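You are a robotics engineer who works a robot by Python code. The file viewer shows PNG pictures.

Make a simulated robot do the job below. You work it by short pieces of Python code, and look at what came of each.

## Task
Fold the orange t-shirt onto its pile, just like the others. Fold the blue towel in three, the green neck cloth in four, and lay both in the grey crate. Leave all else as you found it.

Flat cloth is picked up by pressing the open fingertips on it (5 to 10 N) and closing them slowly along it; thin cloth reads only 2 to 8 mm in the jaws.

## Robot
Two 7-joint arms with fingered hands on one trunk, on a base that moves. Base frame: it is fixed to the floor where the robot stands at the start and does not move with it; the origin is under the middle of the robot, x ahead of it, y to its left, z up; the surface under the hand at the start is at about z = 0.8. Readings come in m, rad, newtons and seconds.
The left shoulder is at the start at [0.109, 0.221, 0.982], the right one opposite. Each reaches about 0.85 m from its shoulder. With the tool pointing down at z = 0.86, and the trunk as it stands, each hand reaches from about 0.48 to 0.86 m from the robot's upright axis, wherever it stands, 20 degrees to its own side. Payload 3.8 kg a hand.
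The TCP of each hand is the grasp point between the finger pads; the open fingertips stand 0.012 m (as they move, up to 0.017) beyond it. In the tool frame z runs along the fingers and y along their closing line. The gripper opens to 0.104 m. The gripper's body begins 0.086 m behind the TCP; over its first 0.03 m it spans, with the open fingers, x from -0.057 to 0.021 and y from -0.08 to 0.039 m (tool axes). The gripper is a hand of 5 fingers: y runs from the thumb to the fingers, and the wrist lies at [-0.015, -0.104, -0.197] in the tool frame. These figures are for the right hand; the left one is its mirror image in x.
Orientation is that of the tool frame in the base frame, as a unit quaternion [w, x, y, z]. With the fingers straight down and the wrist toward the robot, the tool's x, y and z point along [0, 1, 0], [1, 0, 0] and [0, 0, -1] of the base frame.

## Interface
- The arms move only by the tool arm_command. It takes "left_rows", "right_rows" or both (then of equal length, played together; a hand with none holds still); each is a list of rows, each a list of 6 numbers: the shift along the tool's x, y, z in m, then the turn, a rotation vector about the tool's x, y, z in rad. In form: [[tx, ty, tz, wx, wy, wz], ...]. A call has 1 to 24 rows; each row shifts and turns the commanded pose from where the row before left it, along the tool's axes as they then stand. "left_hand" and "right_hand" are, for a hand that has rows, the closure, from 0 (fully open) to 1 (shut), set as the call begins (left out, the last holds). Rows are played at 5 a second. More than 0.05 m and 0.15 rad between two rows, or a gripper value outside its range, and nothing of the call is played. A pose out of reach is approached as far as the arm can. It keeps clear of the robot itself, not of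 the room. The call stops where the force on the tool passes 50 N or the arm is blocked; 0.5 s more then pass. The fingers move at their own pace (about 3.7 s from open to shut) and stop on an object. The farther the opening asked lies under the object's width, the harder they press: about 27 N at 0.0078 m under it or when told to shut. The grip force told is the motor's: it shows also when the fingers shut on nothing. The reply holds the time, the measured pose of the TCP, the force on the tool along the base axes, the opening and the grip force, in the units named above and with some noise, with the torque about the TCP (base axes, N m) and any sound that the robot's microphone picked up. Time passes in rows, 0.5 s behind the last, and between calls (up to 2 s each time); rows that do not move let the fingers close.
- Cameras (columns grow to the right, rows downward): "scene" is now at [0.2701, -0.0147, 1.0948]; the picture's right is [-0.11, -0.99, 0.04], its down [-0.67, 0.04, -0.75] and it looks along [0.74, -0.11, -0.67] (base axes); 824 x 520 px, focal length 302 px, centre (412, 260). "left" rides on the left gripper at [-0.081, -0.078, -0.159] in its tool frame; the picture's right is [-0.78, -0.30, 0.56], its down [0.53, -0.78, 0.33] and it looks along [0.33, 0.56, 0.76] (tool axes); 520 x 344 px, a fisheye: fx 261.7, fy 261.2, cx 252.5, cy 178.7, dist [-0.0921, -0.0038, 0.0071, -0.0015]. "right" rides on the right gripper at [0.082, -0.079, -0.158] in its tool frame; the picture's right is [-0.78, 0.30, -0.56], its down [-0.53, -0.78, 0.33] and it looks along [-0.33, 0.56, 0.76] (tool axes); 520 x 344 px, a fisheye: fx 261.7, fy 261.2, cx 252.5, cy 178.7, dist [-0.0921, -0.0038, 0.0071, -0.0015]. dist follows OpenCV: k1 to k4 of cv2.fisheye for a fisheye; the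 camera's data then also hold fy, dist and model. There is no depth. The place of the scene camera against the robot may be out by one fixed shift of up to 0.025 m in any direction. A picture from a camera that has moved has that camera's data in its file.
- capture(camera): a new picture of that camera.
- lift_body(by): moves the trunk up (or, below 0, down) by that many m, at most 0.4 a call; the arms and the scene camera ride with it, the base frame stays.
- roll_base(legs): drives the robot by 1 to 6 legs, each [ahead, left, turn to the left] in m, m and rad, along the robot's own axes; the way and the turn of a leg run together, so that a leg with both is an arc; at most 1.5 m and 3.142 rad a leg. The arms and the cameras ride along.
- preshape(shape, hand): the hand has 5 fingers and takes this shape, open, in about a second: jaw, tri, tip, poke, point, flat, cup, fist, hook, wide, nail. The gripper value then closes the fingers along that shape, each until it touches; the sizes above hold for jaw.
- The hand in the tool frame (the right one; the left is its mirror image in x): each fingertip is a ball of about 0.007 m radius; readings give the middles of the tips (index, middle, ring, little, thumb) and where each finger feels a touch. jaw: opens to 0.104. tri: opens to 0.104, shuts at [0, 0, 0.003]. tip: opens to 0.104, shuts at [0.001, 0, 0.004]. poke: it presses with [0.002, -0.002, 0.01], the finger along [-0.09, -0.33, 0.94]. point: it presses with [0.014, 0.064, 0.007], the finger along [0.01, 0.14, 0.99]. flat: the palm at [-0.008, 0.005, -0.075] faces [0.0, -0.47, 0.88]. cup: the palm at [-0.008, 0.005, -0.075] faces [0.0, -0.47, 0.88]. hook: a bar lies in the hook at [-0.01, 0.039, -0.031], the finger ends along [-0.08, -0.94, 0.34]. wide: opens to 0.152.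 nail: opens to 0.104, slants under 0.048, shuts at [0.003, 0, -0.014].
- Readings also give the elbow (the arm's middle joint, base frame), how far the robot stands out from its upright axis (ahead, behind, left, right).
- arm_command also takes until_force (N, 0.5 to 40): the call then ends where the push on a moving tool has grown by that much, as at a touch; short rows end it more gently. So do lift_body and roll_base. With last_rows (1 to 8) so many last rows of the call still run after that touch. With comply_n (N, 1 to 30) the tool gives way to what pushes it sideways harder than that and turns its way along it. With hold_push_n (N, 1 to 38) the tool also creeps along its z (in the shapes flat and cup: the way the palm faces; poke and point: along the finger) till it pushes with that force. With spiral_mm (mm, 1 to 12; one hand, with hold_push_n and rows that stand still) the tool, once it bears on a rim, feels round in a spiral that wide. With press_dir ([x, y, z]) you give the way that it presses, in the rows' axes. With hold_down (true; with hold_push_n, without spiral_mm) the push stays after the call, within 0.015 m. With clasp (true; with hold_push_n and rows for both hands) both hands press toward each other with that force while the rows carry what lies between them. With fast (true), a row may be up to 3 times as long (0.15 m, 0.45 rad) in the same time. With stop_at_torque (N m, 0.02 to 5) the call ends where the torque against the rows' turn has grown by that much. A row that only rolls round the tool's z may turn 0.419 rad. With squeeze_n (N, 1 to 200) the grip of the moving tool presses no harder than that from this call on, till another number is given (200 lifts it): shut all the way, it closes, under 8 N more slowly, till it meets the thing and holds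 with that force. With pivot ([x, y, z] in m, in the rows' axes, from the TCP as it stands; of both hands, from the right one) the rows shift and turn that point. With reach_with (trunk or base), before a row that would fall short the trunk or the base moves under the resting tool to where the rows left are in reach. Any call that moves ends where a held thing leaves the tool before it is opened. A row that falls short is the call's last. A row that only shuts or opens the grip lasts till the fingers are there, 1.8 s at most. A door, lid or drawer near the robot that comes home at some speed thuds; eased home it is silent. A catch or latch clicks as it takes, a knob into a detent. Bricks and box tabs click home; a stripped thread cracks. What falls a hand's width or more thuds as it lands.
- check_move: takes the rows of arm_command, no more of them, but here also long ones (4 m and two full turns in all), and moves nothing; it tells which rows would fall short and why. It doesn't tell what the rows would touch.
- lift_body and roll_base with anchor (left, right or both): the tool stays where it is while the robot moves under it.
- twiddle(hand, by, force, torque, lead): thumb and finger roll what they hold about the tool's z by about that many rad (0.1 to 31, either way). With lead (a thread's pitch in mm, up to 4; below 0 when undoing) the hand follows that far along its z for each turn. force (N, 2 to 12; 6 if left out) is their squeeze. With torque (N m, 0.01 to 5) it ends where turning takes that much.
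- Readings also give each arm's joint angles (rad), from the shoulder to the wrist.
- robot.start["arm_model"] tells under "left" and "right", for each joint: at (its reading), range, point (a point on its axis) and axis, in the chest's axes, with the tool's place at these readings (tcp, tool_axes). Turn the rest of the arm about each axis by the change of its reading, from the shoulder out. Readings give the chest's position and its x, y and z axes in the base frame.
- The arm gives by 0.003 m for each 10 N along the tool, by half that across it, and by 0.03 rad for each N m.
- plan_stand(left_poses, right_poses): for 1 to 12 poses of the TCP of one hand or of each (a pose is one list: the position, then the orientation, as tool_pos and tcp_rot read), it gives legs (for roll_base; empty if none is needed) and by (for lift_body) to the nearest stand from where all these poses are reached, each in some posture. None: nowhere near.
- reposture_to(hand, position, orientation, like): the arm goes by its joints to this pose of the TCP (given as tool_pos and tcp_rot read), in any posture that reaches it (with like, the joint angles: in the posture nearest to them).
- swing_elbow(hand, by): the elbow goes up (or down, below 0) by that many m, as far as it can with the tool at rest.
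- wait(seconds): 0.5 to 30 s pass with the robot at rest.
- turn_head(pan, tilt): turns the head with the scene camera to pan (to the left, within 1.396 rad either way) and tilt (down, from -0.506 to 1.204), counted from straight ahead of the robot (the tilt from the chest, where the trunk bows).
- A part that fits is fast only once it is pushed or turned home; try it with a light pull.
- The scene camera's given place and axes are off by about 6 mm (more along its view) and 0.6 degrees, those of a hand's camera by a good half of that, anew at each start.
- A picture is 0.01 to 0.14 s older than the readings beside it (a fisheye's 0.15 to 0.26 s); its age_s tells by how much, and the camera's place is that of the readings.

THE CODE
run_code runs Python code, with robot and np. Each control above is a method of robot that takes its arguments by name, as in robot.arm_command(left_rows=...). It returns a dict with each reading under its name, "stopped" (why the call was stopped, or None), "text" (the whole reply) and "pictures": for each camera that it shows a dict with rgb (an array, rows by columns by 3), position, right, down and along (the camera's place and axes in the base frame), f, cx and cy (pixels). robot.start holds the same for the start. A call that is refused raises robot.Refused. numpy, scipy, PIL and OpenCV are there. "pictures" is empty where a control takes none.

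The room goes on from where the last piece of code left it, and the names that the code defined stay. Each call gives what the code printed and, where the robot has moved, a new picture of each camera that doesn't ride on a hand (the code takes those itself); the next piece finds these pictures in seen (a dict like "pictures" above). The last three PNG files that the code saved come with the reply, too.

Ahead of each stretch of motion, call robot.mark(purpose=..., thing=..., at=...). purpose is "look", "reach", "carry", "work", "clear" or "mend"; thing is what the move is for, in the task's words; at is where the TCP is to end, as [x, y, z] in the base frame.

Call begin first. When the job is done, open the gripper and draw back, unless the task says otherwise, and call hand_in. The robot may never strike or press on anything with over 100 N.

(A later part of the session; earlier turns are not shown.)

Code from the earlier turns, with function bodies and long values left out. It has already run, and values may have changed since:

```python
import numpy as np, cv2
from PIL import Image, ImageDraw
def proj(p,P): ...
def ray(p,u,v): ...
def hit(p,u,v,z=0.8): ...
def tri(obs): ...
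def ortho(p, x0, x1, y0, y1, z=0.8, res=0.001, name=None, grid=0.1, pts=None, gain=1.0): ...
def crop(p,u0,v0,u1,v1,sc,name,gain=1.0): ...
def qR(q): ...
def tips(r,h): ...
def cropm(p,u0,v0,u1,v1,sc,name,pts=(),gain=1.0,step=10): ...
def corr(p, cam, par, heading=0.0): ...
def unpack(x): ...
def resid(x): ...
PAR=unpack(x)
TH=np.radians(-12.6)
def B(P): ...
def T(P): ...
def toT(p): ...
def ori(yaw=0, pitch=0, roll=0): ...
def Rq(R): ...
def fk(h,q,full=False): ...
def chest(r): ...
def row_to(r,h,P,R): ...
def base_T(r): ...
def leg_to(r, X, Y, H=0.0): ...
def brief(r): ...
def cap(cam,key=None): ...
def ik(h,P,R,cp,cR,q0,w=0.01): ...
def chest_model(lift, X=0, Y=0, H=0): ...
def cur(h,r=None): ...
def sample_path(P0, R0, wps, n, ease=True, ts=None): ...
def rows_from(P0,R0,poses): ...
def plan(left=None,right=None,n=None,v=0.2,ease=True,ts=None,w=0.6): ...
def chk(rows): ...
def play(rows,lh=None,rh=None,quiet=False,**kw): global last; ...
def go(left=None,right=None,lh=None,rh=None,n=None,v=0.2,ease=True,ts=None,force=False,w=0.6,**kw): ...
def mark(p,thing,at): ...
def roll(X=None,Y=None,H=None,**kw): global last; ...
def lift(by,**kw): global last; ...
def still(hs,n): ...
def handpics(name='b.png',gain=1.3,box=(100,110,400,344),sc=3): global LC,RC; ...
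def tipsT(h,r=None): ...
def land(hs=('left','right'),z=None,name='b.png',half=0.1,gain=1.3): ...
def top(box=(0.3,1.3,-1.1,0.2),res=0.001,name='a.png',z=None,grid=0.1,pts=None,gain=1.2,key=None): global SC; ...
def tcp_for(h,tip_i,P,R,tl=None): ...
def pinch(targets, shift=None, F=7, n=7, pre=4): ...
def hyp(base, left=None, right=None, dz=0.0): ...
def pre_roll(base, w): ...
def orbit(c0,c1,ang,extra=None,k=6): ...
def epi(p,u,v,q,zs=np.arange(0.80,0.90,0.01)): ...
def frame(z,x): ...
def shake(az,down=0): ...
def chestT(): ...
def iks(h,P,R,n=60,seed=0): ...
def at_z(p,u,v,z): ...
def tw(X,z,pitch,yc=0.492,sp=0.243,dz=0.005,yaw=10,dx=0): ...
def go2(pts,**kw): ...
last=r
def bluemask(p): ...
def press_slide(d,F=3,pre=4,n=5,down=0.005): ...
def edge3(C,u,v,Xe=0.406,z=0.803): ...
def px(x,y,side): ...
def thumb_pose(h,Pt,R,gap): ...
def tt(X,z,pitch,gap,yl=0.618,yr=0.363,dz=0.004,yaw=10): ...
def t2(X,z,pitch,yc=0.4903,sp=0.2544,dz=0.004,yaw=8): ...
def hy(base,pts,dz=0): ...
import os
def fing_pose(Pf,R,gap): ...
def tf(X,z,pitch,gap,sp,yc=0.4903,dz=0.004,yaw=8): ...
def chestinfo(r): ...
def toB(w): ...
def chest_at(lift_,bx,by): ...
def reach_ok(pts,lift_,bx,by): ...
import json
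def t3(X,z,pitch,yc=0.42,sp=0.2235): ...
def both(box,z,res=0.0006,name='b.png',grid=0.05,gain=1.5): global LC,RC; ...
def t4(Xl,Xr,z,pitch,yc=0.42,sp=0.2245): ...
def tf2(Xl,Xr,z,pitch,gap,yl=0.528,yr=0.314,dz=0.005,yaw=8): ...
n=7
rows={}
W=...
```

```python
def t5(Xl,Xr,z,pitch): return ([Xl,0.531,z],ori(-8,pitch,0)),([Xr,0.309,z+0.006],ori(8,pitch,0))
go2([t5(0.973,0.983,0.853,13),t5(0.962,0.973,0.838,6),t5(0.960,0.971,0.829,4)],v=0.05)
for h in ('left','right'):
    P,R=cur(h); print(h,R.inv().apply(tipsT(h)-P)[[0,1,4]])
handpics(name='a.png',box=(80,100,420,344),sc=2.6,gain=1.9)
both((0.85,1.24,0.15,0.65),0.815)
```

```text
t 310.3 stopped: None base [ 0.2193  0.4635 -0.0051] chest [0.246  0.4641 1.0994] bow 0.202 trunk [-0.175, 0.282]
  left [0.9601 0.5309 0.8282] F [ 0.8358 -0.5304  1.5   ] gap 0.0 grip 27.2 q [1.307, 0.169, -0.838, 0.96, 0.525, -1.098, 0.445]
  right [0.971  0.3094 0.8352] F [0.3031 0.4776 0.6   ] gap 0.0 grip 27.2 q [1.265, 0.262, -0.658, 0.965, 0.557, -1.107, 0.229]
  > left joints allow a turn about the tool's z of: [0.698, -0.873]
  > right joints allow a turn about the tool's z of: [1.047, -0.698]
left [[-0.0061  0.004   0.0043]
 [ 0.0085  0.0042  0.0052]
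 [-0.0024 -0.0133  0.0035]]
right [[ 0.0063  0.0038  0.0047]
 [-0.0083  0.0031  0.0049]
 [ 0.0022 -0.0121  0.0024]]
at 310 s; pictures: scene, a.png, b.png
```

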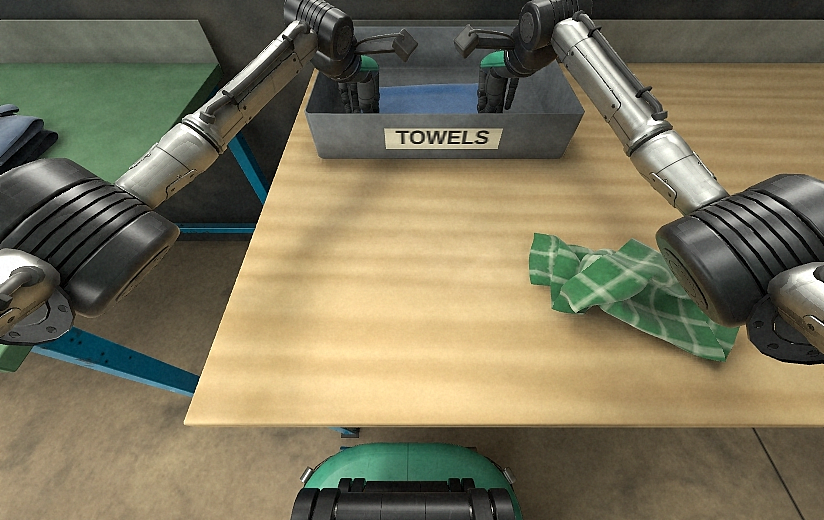

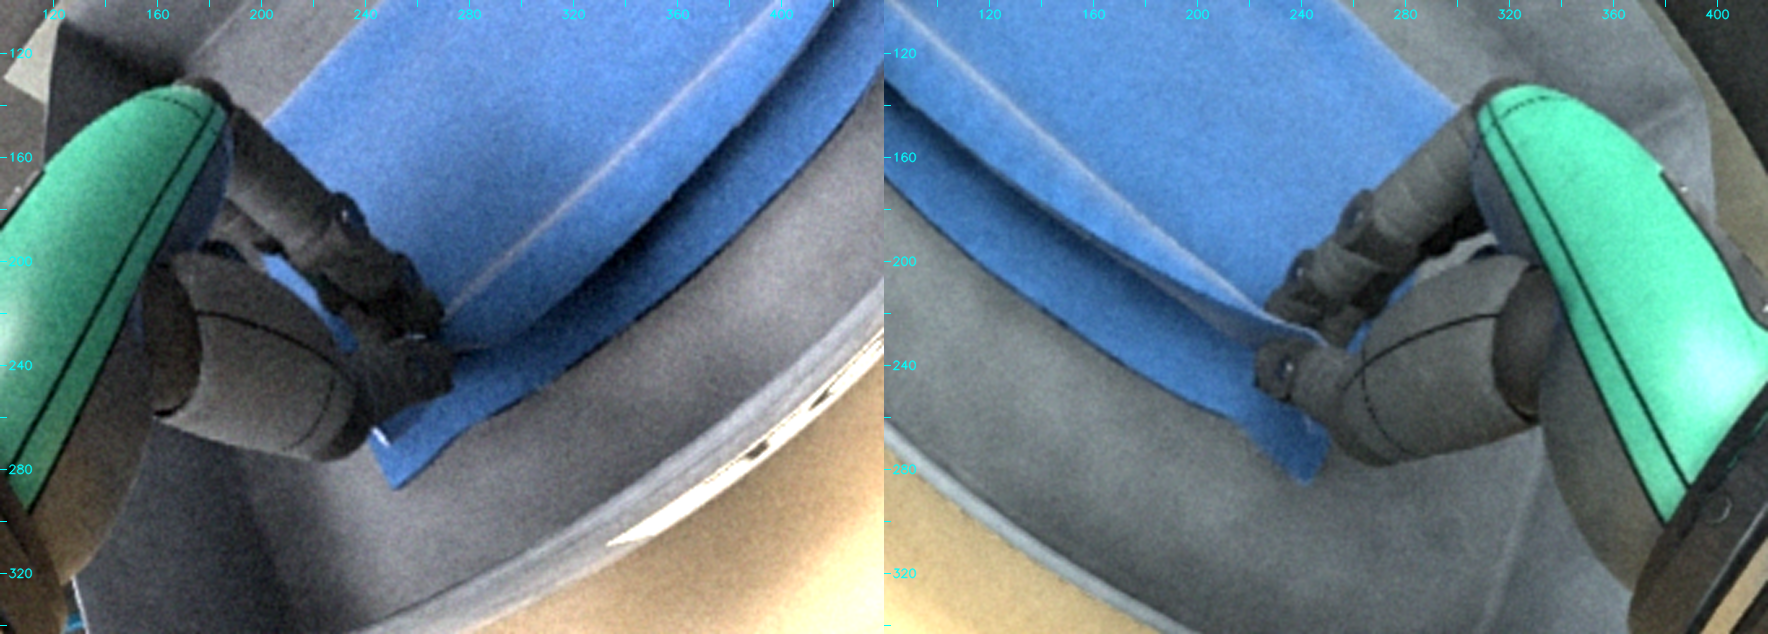

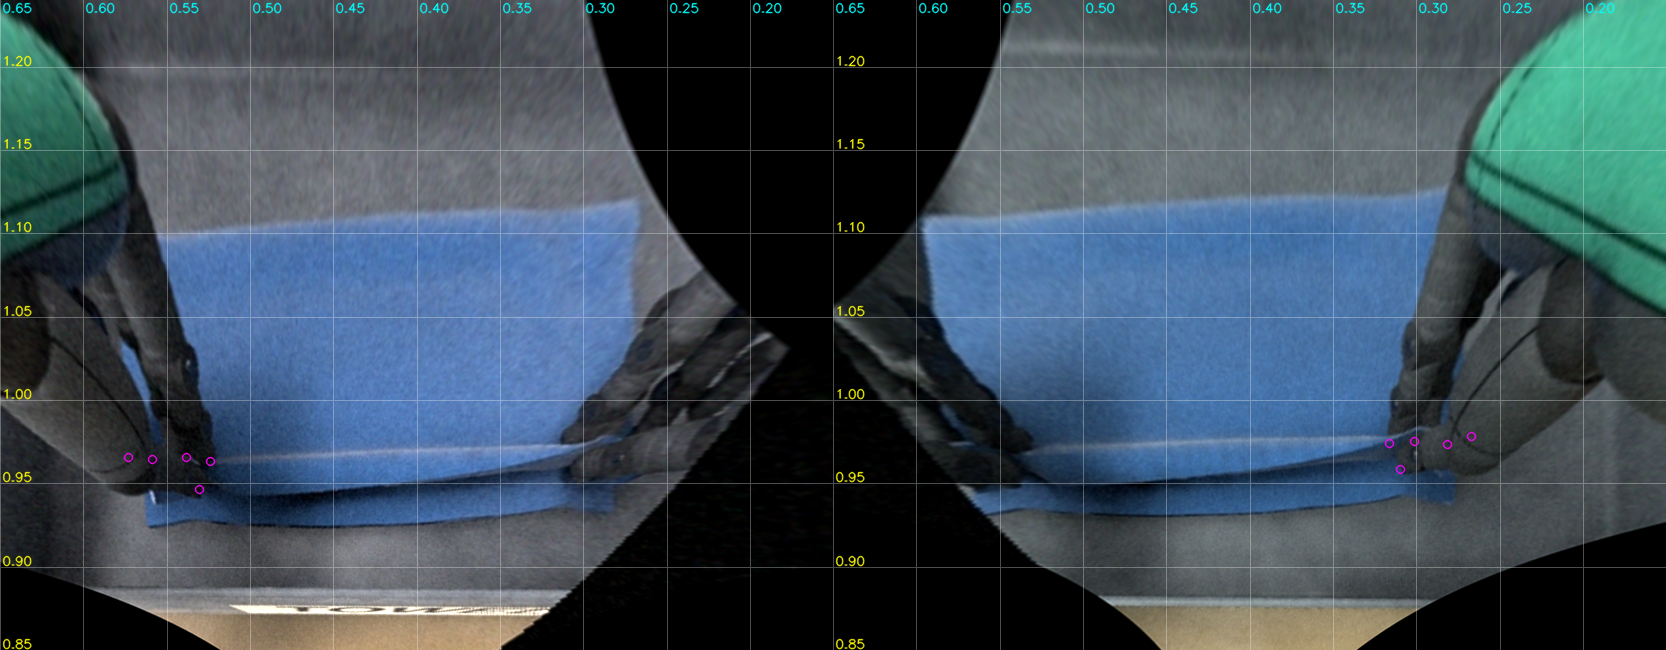

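```python
go2([t5(0.954,0.964,0.832,1)],n=2,ease=False,quiet=True)
mark('clear','blue towel',[0.95,0.53,0.93])
g=0.046
rows=plan(*[[q[i] for q in [t5(0.954,0.961,0.833,0)]] for i in (0,1)],n=8,ease=False)
play(rows,lh=1-g/0.104,rh=1-g/0.104,quiet=True)
go2([t5(0.953,0.958,0.87,0),t5(0.945,0.948,0.925,2)],v=0.1)
both((0.85,1.24,0.15,0.65),0.815)
```

```text
t 315.5 stopped: None base [ 0.2193  0.4634 -0.0051] chest [0.2463 0.4641 1.0988] bow 0.203 trunk [-0.175, 0.282]
  left [0.9449 0.5299 0.9258] F [ 0.7486 -0.1401  0.2   ] gap 0.0461 grip 0.1 q [1.449, 0.188, -0.812, 1.054, 0.604, -1.339, 0.443]
  right [0.9487 0.309  0.9308] F [0.0976 0.0218 0.    ] gap 0.0467 grip 0.0 q [1.37, 0.291, -0.616, 1.108, 0.59, -1.374, 0.255]
  > left joints allow a turn about the tool's z of: [0.873, -1.047]
  > right joints allow a turn about the tool's z of: [1.222, -0.873]
at 316 s; pictures: scene, b.png
```

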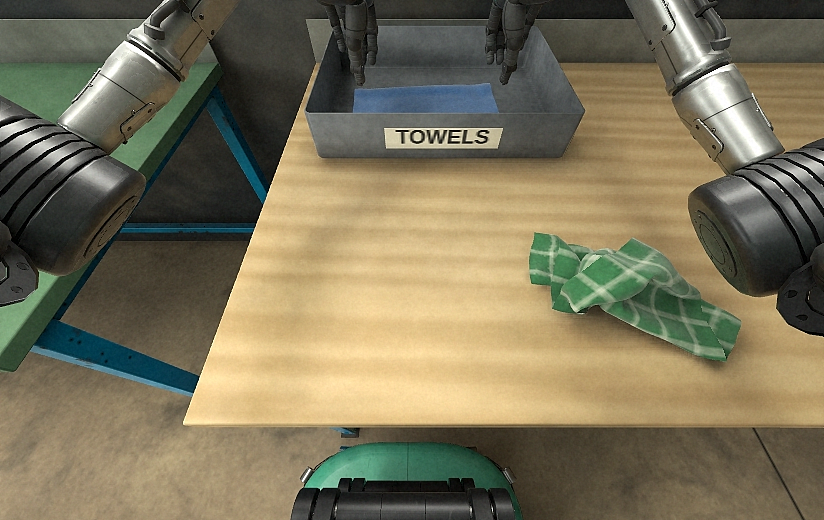

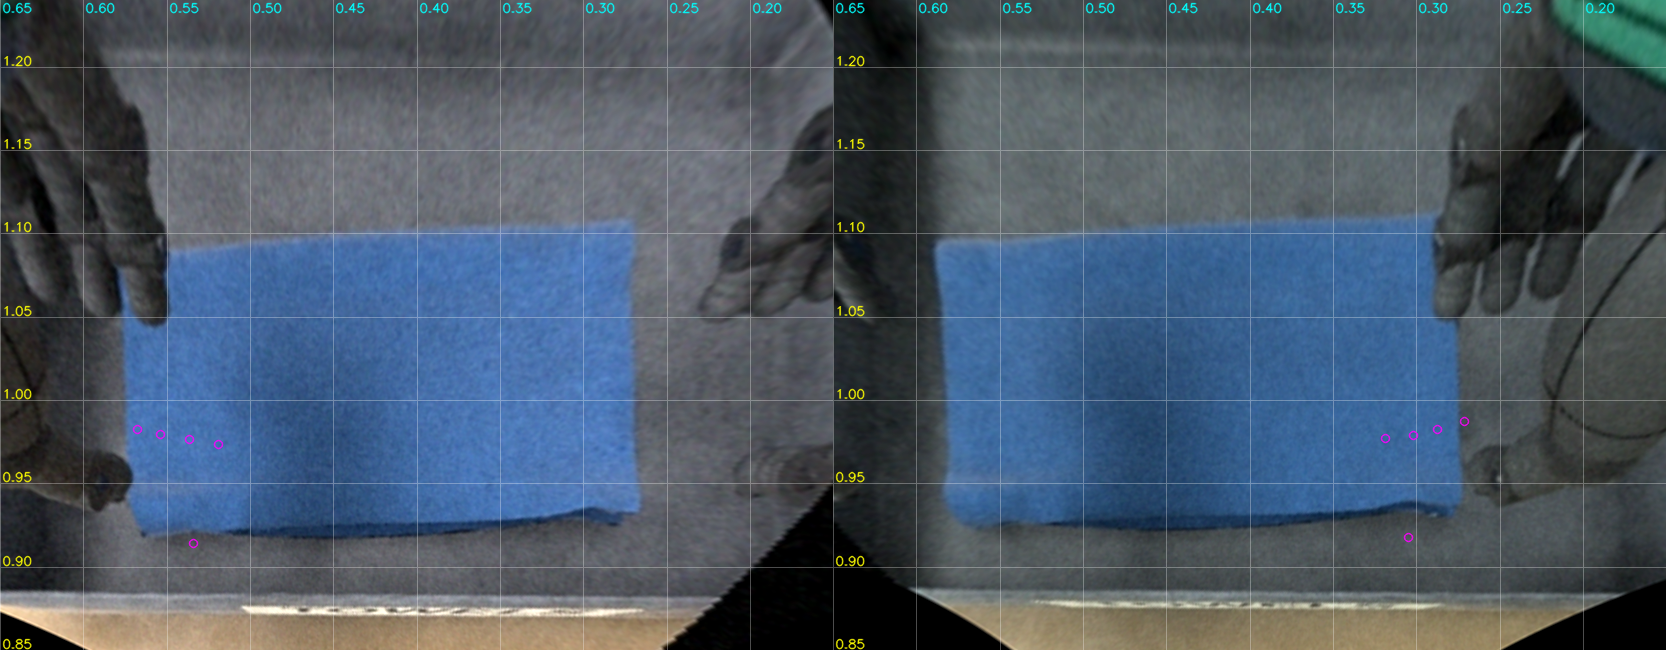

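```python
N1=cap('scene','N1')
print(N1['position'])
cropm(N1,510,215,760,375,7,'a.png',gain=1.3,step=10)
ortho(N1,0.46,0.74,0.0,0.33,z=0.806,res=0.0003,name='b.png',grid=0.02,gain=1.3)
```

```text
[0.4075 0.4493 1.1634]
at 316 s; pictures: a.png, b.png
```

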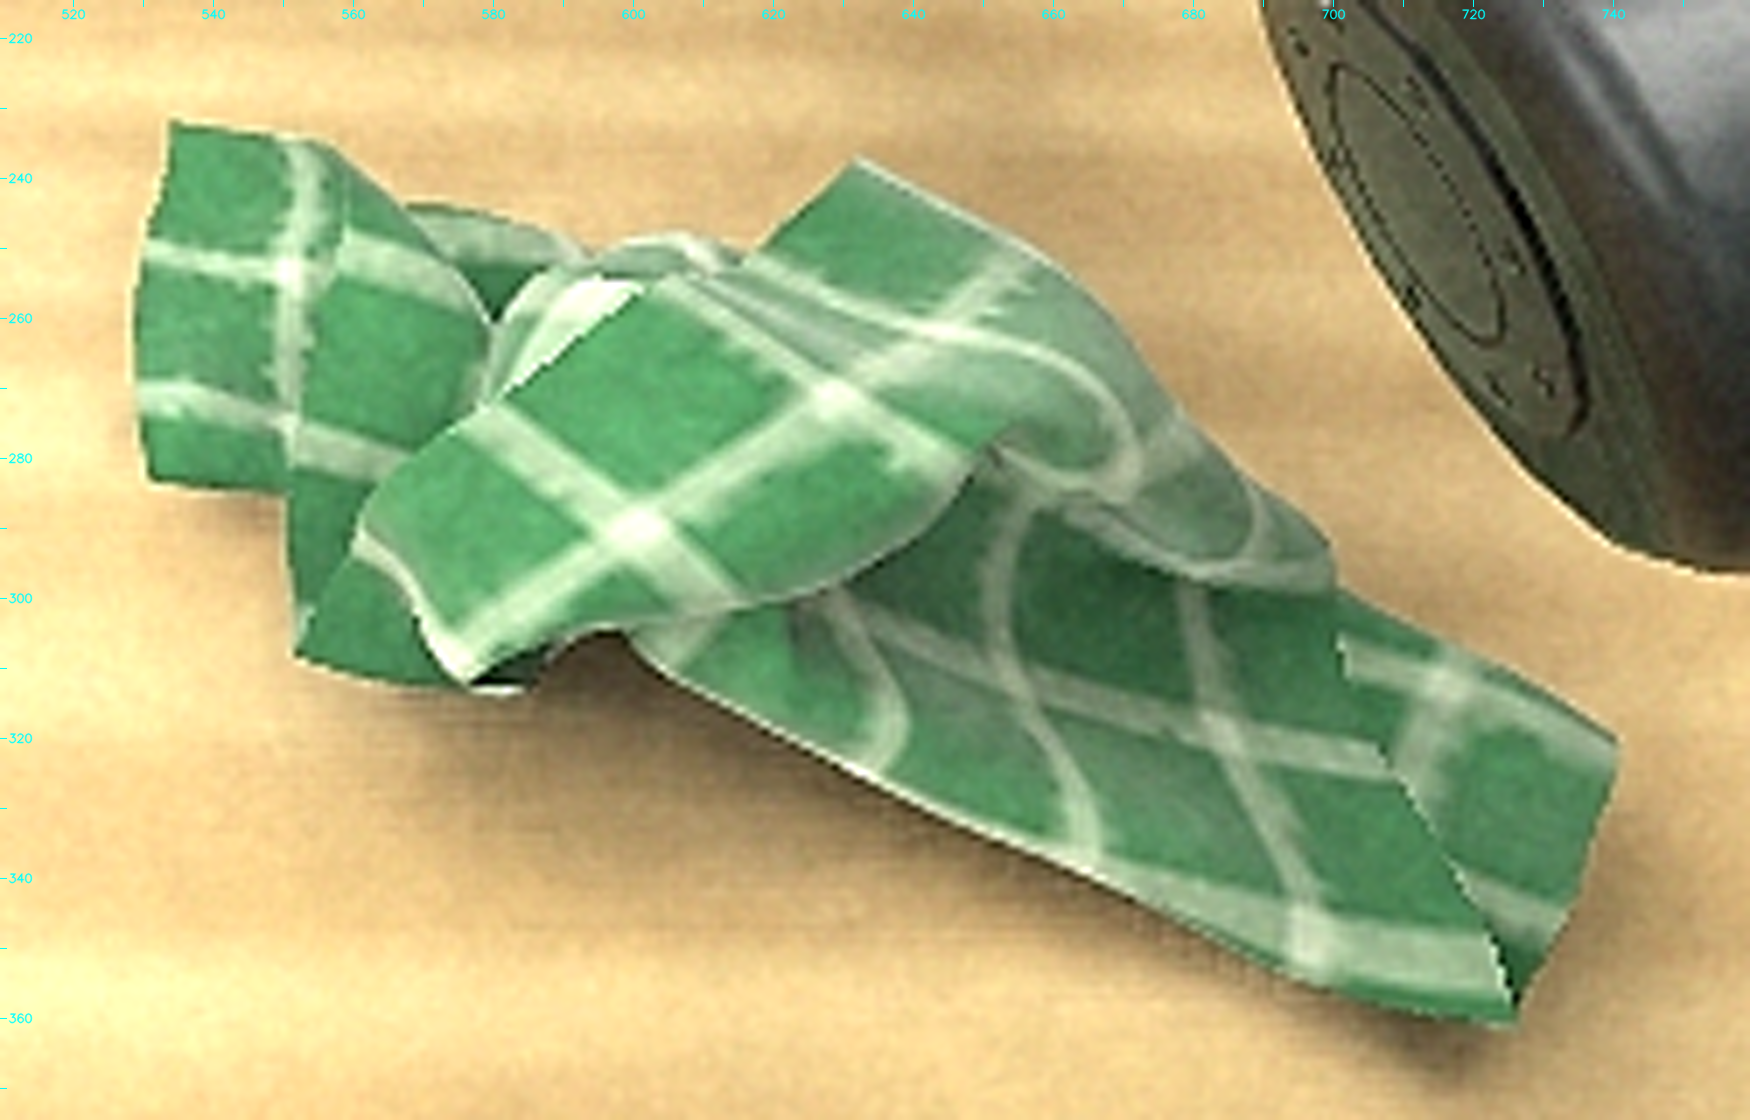

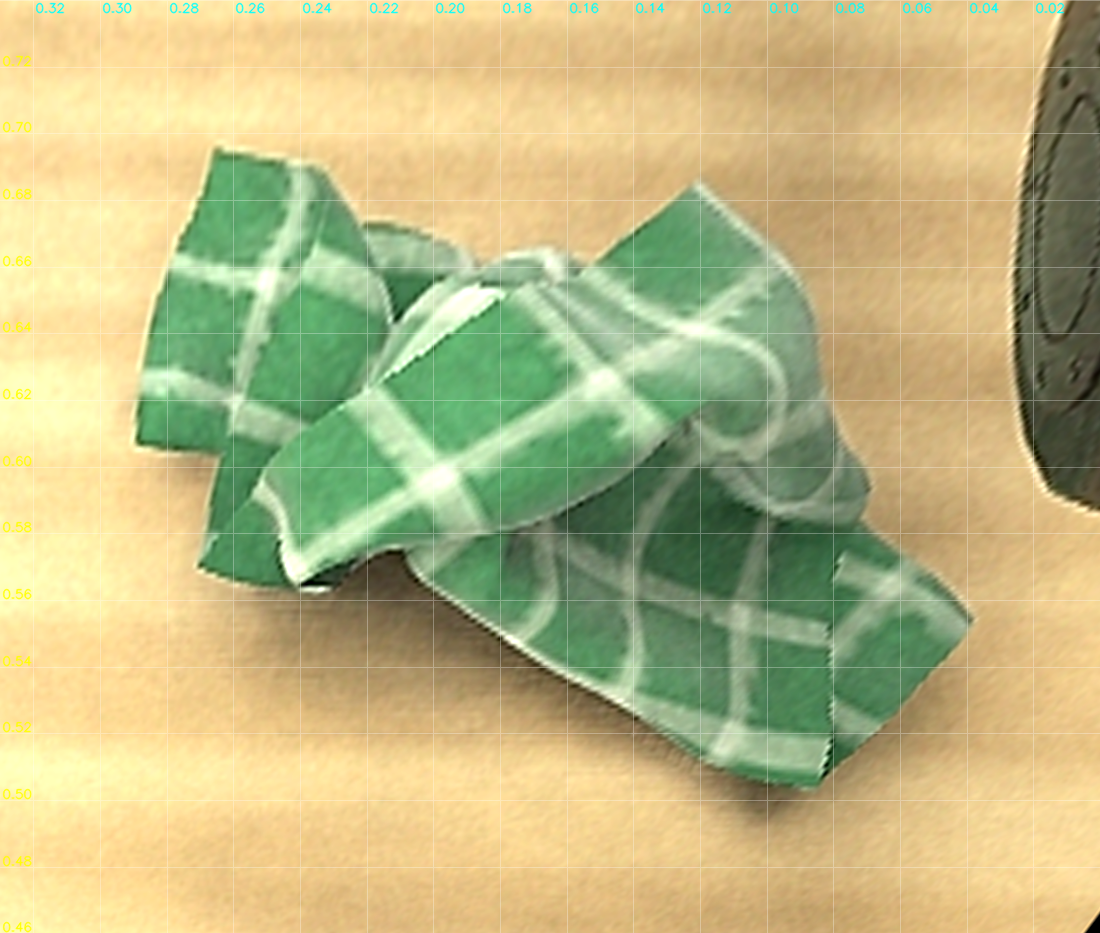

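```python
mark('reach','green neck cloth',[0.65,0.25,0.95])
lift(0.135)
roll(X=0.10,Y=0.17,H=0.0)
N2=cap('scene','N2')
ortho(N2,0.46,0.74,0.0,0.33,z=0.806,res=0.0003,name='b.png',grid=0.02,gain=1.3)
```

```text
t 317.8 stopped: None base [ 0.2194  0.4634 -0.0051] chest [0.2047 0.4642 1.2385] bow 0.058 trunk [-0.31, 0.147]
  left [0.9456 0.5301 1.0583] F [ 0.4122 -0.0103  0.    ] gap 0.0461 grip 0.1 q [1.347, -0.044, -0.497, 0.656, 0.346, -1.208, 0.215]
  right [0.9491 0.3094 1.0637] F [ 0.3146 -0.0321 -0.1   ] gap 0.0467 grip 0.0 q [1.312, 0.096, -0.414, 0.733, 0.407, -1.248, 0.07]
t 320.9 stopped: None base [0.1015 0.1695 0.0029] chest [0.0849 0.1716 1.2384] bow 0.057 trunk [-0.31, 0.147]
  left [0.8263 0.2398 1.0606] F [ 0.6728 -0.2595  0.2   ] gap 0.0461 grip 0.1 q [1.354, -0.045, -0.497, 0.648, 0.347, -1.208, 0.213]
  right [0.8303 0.019  1.0658] F [0.3686 0.1848 0.3   ] gap 0.0467 grip 0.0 q [1.312, 0.096, -0.415, 0.735, 0.407, -1.25, 0.07]
at 321 s; pictures: scene, b.png
```

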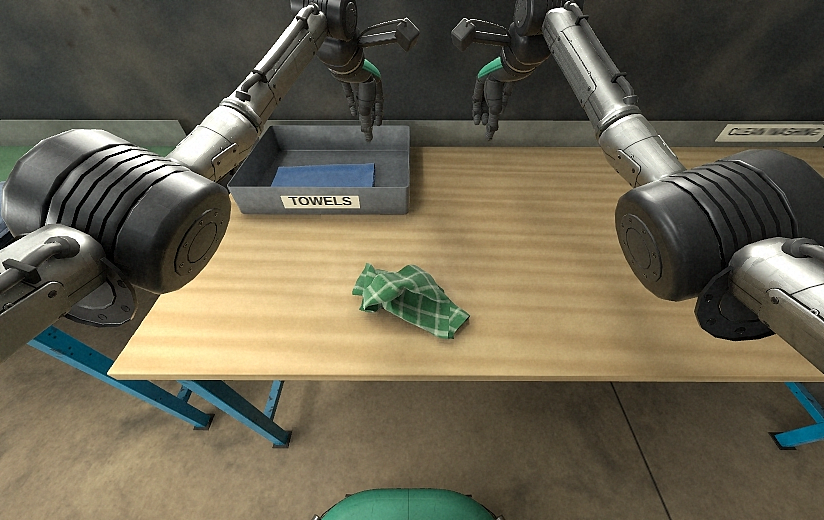

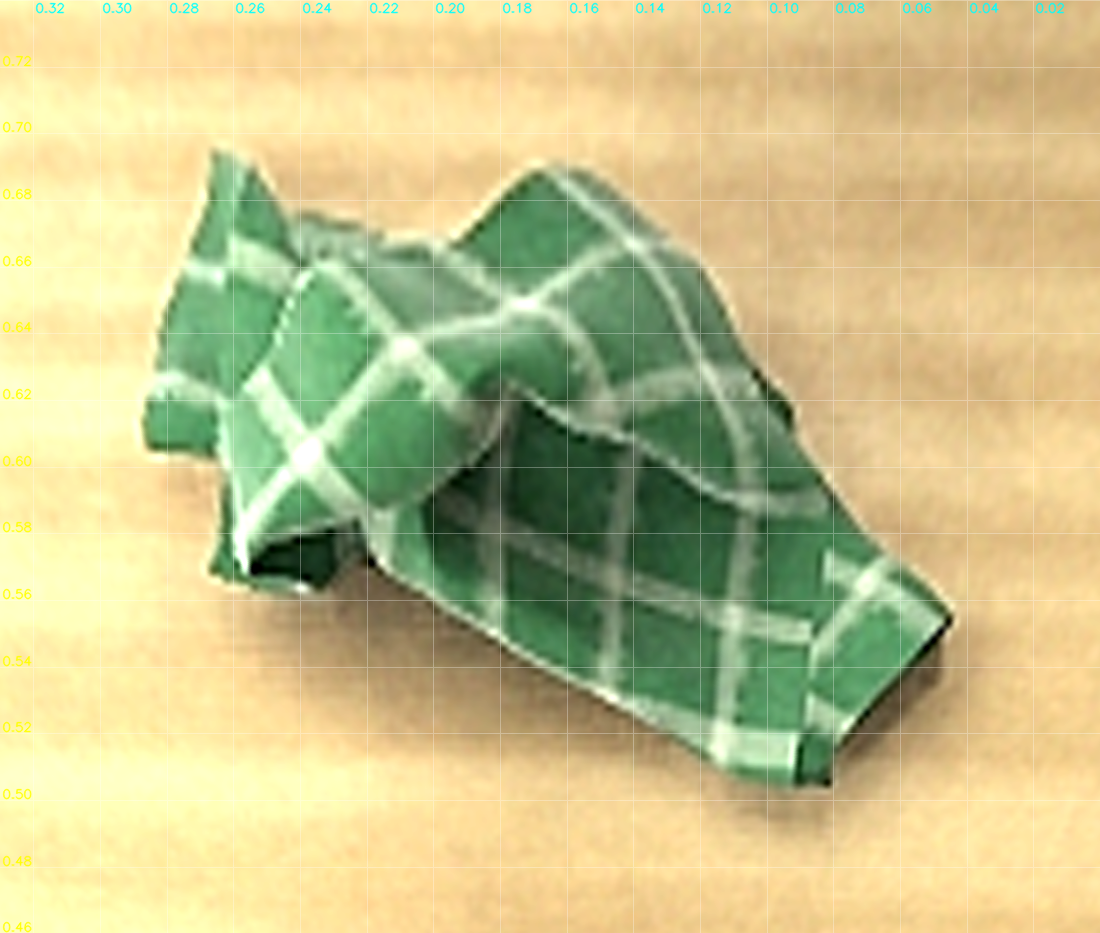

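```python
def loadpic(f):
    j=json.load(open('pics/'+f)); j=j.get('camera',j); j=dict(j); j['rgb']=np.array(Image.open('pics/'+f.replace('json','png')).convert('RGB')); return j
print(list(loadpic('655_right.json').keys()))
c=[]
for f in sorted(os.listdir('pics')):
    if f.endswith('.json'):
        try:
            j=loadpic(f); p=toT(j); uv=proj(p,np.array([0.6,0.17,0.82])); d=np.linalg.norm(np.array(p['position'])-[0.6,0.17,0.82])
            H,Wd=p['rgb'].shape[:2]
            if 20<uv[0]<Wd-20 and 20<uv[1]<H-20 and np.dot(np.array([0.6,0.17,0.82])-p['position'],p['along'])>0: c.append((round(d,2),f,np.round(p['position'],2),np.round(uv)))
        except Exception as e: pass
c.sort(key=lambda x:x[0])
for x in c[:30]: print(x)
```

```text
['position', 'right', 'down', 'along', 'f', 'cx', 'cy', 'fy', 'dist', 'model', 'age_s', 'rgb']
(np.float64(0.26), '224_left.json', array([0.55, 0.04, 1.05]), array([374., 320.]))
(np.float64(0.32), '219_right.json', array([ 0.62, -0.1 ,  0.99]), array([141., 112.]))
(np.float64(0.32), '598_right.json', array([0.41, 0.42, 0.9 ]), array([374., 321.]))
(np.float64(0.33), '320_right.json', array([0.62, 0.22, 1.15]), array([133., 302.]))
(np.float64(0.37), '000_left.json', array([0.48, 0.13, 1.17]), array([356., 195.]))
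(np.float64(0.37), '002_left.json', array([0.48, 0.13, 1.17]), array([356., 195.]))
(np.float64(0.37), '006_left.json', array([0.48, 0.13, 1.17]), array([356., 195.]))
(np.float64(0.39), '332_left.json', array([0.42, 0.5 , 0.93]), array([490.,  65.]))
(np.float64(0.42), '213_right.json', array([ 0.66, -0.21,  0.99]), array([196.,  53.]))
(np.float64(0.43), '205_right.json', array([ 0.65, -0.19,  1.05]), array([215.,  34.]))
(np.float64(0.43), '628_right.json', array([0.25, 0.42, 0.81]), array([335., 259.]))
(np.float64(0.43), '634_right.json', array([0.24, 0.41, 0.82]), array([329., 262.]))
(np.float64(0.43), '644_right.json', array([0.24, 0.41, 0.82]), array([329., 262.]))
(np.float64(0.44), '325_left.json', array([0.38, 0.51, 0.98]), array([484.,  89.]))
(np.float64(0.45), '000_right.json', array([ 0.47, -0.17,  1.09]), array([46., 37.]))
(np.float64(0.45), '000_scene.json', array([0.27, 0.04, 1.09]), array([343., 241.]))
(np.float64(0.45), '001_scene.json', array([0.27, 0.04, 1.09]), array([343., 241.]))
(np.float64(0.45), '003_right.json', array([ 0.47, -0.17,  1.09]), array([46., 37.]))
(np.float64(0.46), '007_right.json', array([ 0.47, -0.17,  1.09]), array([46., 37.]))
(np.float64(0.47), '069_left.json', array([ 0.42, -0.24,  0.97]), array([ 84., 283.]))
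(np.float64(0.47), '073_left.json', array([ 0.42, -0.24,  0.97]), array([ 84., 283.]))
(np.float64(0.48), '063_left.json', array([ 0.41, -0.24,  0.99]), array([ 94., 284.]))
(np.float64(0.48), '066_left.json', array([ 0.41, -0.24,  0.99]), array([ 94., 284.]))
(np.float64(0.48), '622_right.json', array([0.19, 0.41, 0.84]), array([316., 255.]))
(np.float64(0.49), '607_right.json', array([0.18, 0.41, 0.9 ]), array([328., 231.]))
(np.float64(0.5), '078_left.json', array([ 0.39, -0.24,  1.01]), array([ 83., 254.]))
(np.float64(0.51), '088_left.json', array([ 0.61, -0.26,  1.1 ]), array([131., 288.]))
(np.float64(0.51), '687_scene.json', array([0.4 , 0.46, 1.19]), array([624., 285.]))
(np.float64(0.51), '688_scene.json', array([0.4 , 0.46, 1.19]), array([624., 285.]))
(np.float64(0.51), '693_scene.json', array([0.4 , 0.46, 1.19]), array([624., 285.]))
at 321 s; pictures: none, as the robot has not moved
```

```python
import cv2
def virt(p,ctr,half=0.16,N=600,gain=1.4):
    # pinhole re-view from the camera's place, looking at ctr, up = world z
    o=np.array(p['position']); a=np.array(ctr)-o; d=np.linalg.norm(a); a/=d
    r_=np.cross(a,[0,0,1]); r_/=np.linalg.norm(r_); dn=np.cross(a,r_)
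    if a[2]<-0.85: r_=np.array([0,-1.,0]); r_-=a*np.dot(a,r_); r_/=np.linalg.norm(r_); dn=np.cross(a,r_)
    u=np.linspace(-half,half,N); U,V_=np.meshgrid(u,u)
    P=np.array(ctr)+U[...,None]*r_+V_[...,None]*dn
    D=P-o; x=D@np.array(p['right']); y=D@np.array(p['down']); z=D@np.array(p['along'])
    if p.get('model')=='fisheye':
        rr=np.hypot(x,y); th=np.arctan2(rr,z); k=p['dist']; td=th*(1+k[0]*th**2+k[1]*th**4+k[2]*th**6+k[3]*th**8)
        mu=p['cx']+p['f']*td*x/rr; mv=p['cy']+p['fy']*td*y/rr
    else: mu=p['cx']+p['f']*x/z; mv=p['cy']+p['f']*y/z
    im=cv2.remap(p['rgb'],mu.astype(np.float32),mv.astype(np.float32),cv2.INTER_CUBIC)
    return np.clip(im*gain,0,255).astype(np.uint8)
ims=[]
for f in ['224_left.json','219_right.json','320_right.json','000_left.json','332_left.json','000_scene.json']:
    im=virt(toT(loadpic(f)),[0.6,0.17,0.82]); cv2.putText(im,f,(5,20),0,0.6,(255,0,0),2); ims.append(im)
Image.fromarray(np.vstack([np.hstack(ims[:3]),np.hstack(ims[3:])])).save('a.png')
```

```text
at 321 s; pictures: a.png
```

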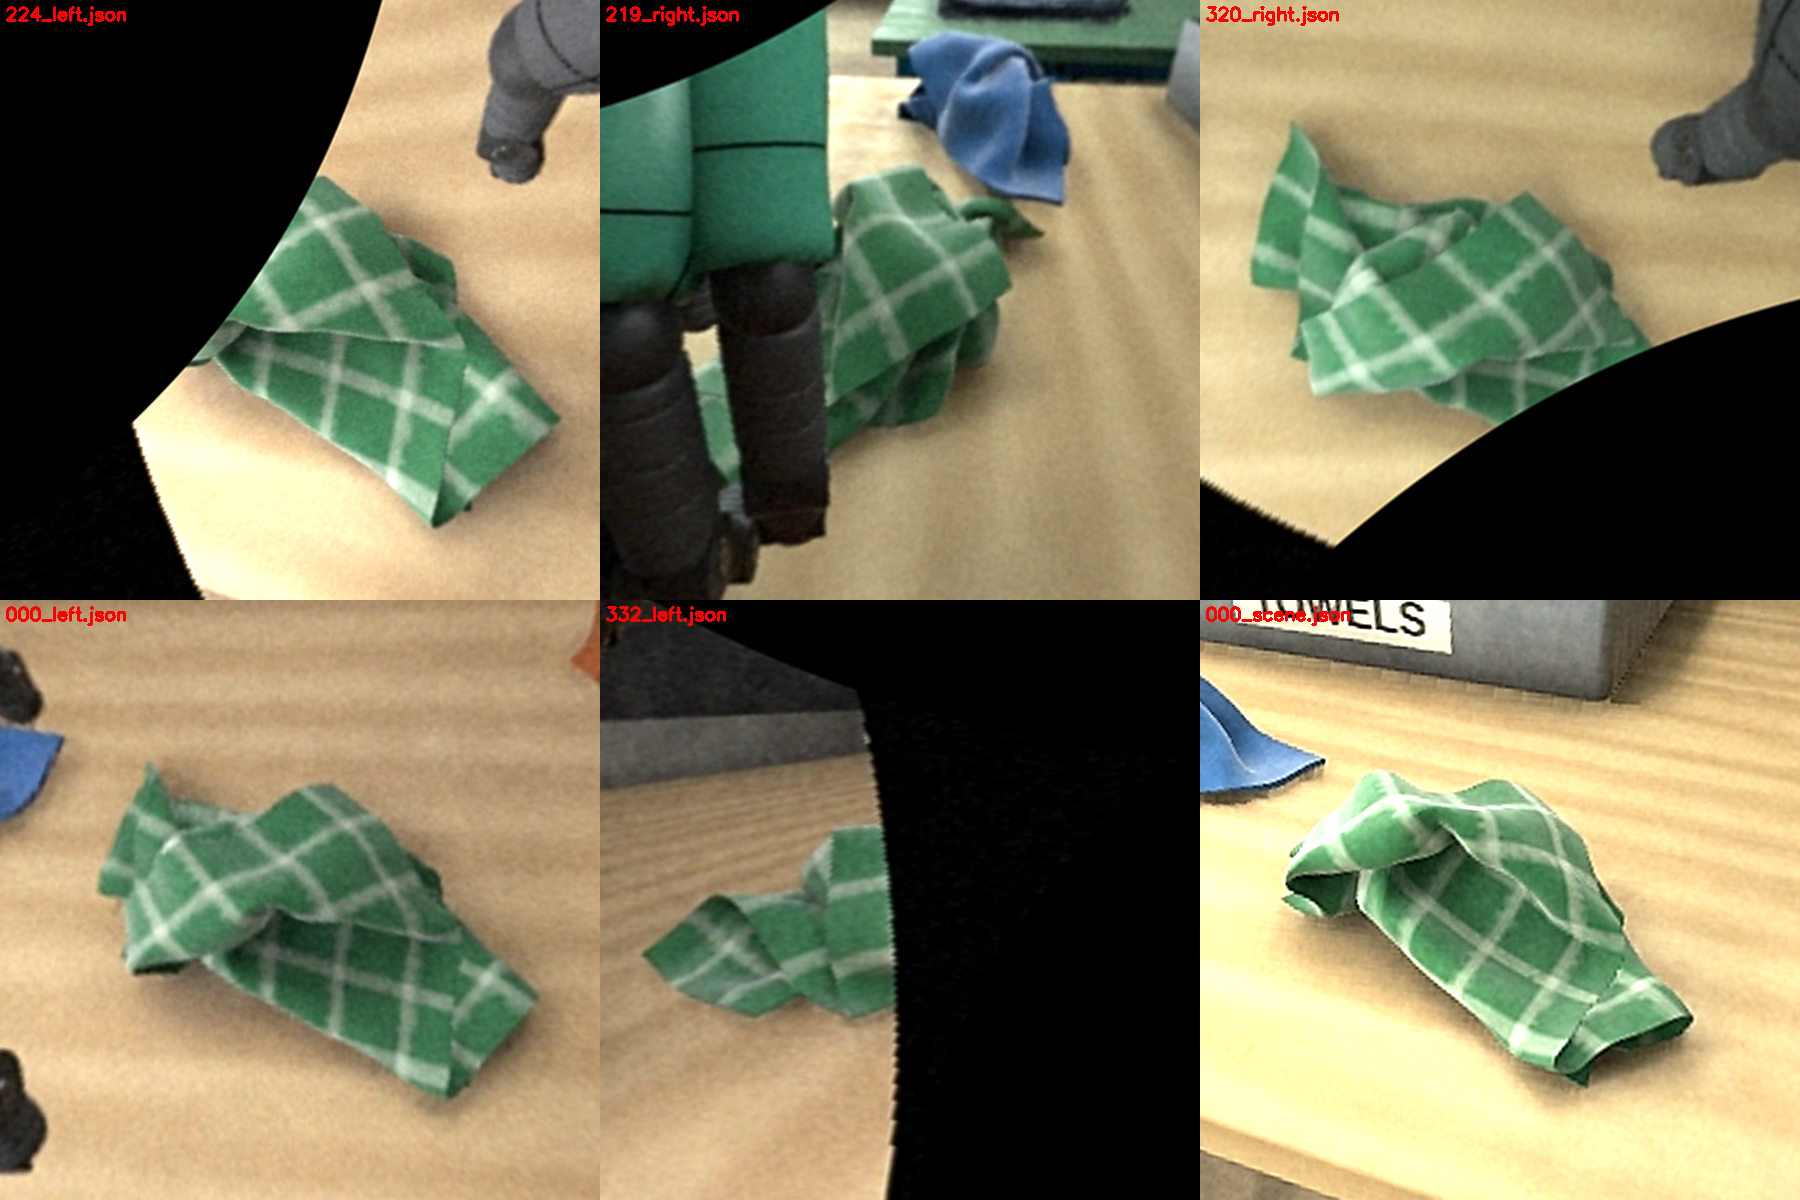

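```python
def ld(f):
    cam=f.split('_')[1].split('.')[0]; p=loadpic(f); return toT(corr(p,cam,PAR,TH if abs(TH)<1 else np.radians(TH)))
V219=ld('219_right.json');V320=ld('320_right.json');V000=ld('000_left.json');V224=ld('224_left.json')
a=cropm(V219,90,50,210,170,7,None,gain=1.4,step=10);b=cropm(V320,70,224,190,344,7,None,gain=1.4,step=10)
Image.fromarray(np.hstack([a,b])).save('a.png')
a=cropm(V000,290,140,410,260,7,None,gain=1.4,step=10);b=cropm(N2,350,240,470,360,7,None,gain=1.2,step=10)
Image.fromarray(np.hstack([a,b])).save('b.png')
```

```text
at 321 s; pictures: a.png, b.png
```

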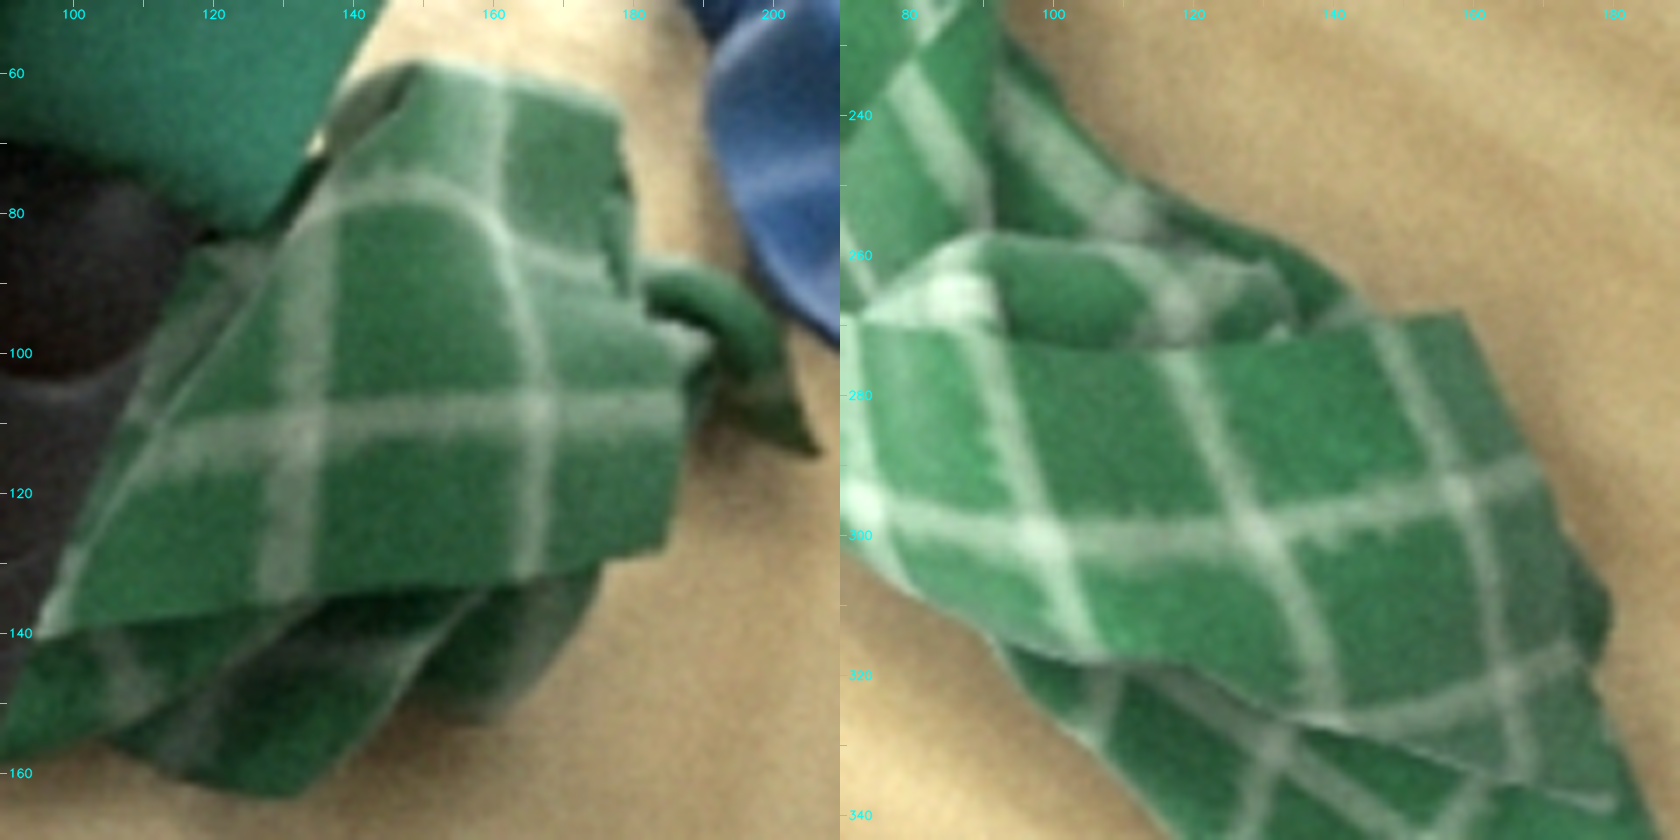

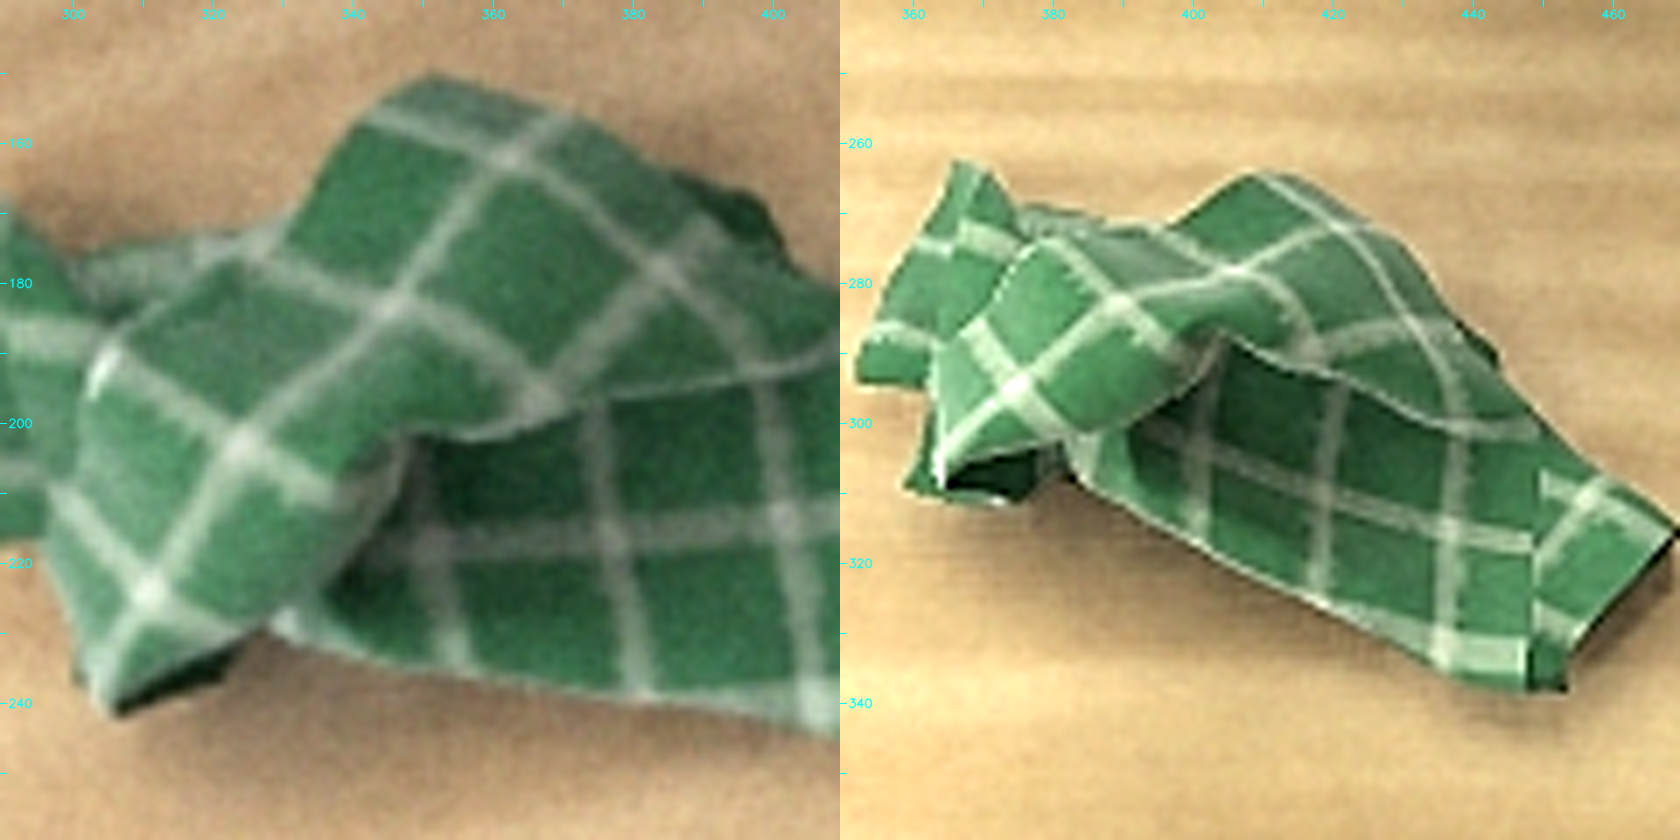

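```python
def T3(*o):
    P,e=tri(list(o)); return P.round(4),round(float(max(np.linalg.norm(x) for x in e)),1)
print('corner B',T3((V219,184,128),(V320,158,268)))
print('E2 l1',T3((V219,188,106),(V320,146,269),(V000,342,155)))
print('x11',T3((V219,166,108),(V320,158,294),(V000,362,162),(N2,421,272)))
print('E1 l1',T3((V219,165,132),(V320,168,290)))
print('x12',T3((V219,133,110),(V320,164,321),(V000,384,178),(N2,431,286)))
print('E1 l2',T3((V219,129,135),(V320,174,317)))
print('E1 l3',T3((V219,96,140),(V320,180,338),(N2,449,301)))
print('x21',T3((V219,161,83),(V320,129,299),(V000,346,183),(N2,406,278)))
print('E2 l2',T3((V320,117,273),(V000,324,174),(N2,394,272)))
print('x31',T3((V320,98,301),(V000,324,203),(N2,389,283),(N1,628,271)))
print('E2 l3',T3((V320,90,272),(N2,380,274),(N1,604,255)))
print('x41',T3((V320,72,296),(V000,311,224),(N2,374,295),(N1,601,290)))
print('A',T3((V219,207,114),(N2,366,262),(N1,534,232)))
print('A l1 E3',T3((N2,369,264),(N1,552,235)))
print('A x',T3((N2,365,275),(N1,550,253)))
print('A left l1',T3((N2,360,274),(N1,531,250)),'l2',T3((N2,354,287),(N1,529,271)),'end',T3((N2,352,294),(N1,531,283)))
print('tip',T3((N2,359,309),(N1,552,308)))
print('under lobe',T3((V219,128,163),(V000,400,170)), T3((V219,157,152),(V320,143,266)))
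```

```text
corner B (array([0.6601, 0.1546, 0.8411]), 1.6)
E2 l1 (array([0.6495, 0.1679, 0.8583]), 3.3)
x11 (array([0.6284, 0.1433, 0.855 ]), 3.7)
E1 l1 (array([0.6413, 0.1324, 0.8389]), 2.4)
x12 (array([0.5991, 0.1228, 0.8463]), 3.4)
E1 l2 (array([0.6096, 0.11  , 0.8299]), 1.4)
E1 l3 (array([0.5811, 0.0872, 0.8202]), 2.7)
x21 (array([0.607 , 0.1729, 0.8622]), 4.2)
E2 l2 (array([0.6285, 0.197 , 0.8548]), 2.7)
x31 (array([0.5868, 0.2044, 0.8697]), 2.4)
E2 l3 (array([0.6101, 0.2237, 0.8683]), 2.8)
x41 (array([0.571 , 0.233 , 0.8534]), 3.1)
A (array([0.6933, 0.2667, 0.8119]), 2.8)
A l1 E3 (array([0.67  , 0.2537, 0.8296]), 0.4)
A x (array([0.6441, 0.2605, 0.8229]), 0.3)
A left l1 (array([0.663 , 0.276 , 0.8033]), 0.3) l2 (array([0.6288, 0.2853, 0.8004]), 0.3) end (array([0.6093, 0.2869, 0.8011]), 0.2)
tip (array([0.5723, 0.2675, 0.8007]), 0.3)
under lobe (array([0.6193, 0.0935, 0.8086]), 4.7) (array([0.654 , 0.1641, 0.7848]), 1.7)
at 321 s; pictures: none, as the robot has not moved
```

```python
mark('reach','green neck cloth',[0.66,0.254,0.819])
Lw=[([0.74,0.27,0.98],ori(-40,6,0)),([0.662,0.258,0.872],ori(-78,8,0))]
Rw=[([0.70,-0.04,1.03],ori(20,25,0)),([0.55,-0.08,0.96],ori(40,45,0))]
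print(chk(plan(Lw+[([0.66,0.254,0.815],ori(-78,8,0))],None)))
go(Lw,Rw,lh=1-0.036/0.104,v=0.2,w=0.7)
LC=cap('left');RC=cap('right')
a=virt(LC,[0.63,0.24,0.82],half=0.1,N=850); b=virt(RC,[0.6,0.15,0.82],half=0.15,N=850)
Image.fromarray(np.hstack([a,b])).save('a.png')
cropm(LC,200,150,400,344,5,'b.png',pts=list(tipsT('left'))+[np.array([0.67,0.2537,0.8296]),np.array([0.6933,0.2667,0.8119])],gain=1.4)
```

```text
every row is in reach
t 323.5 stopped: None base [0.1015 0.1696 0.0029] chest [0.0846 0.1713 1.2384] bow 0.057 trunk [-0.31, 0.147]
  left [0.6614 0.2576 0.8724] F [ 0.651  -0.1619  0.3   ] gap 0.0368 grip 0.1 q [0.766, 0.293, -0.471, 1.129, 1.222, -1.328, -1.133]
  right [ 0.549  -0.0797  0.9613] F [-0.2067  0.4661  0.1   ] gap 0.0467 grip 0.1 q [-0.271, 0.496, 0.312, 1.998, 1.756, -0.813, -1.164]
  > left joints allow a turn about the tool's z of: [0.698, -3.316]
  > right joints allow a turn about the tool's z of: [1.222, -2.793]
at 323 s; pictures: scene, a.png, b.png
```

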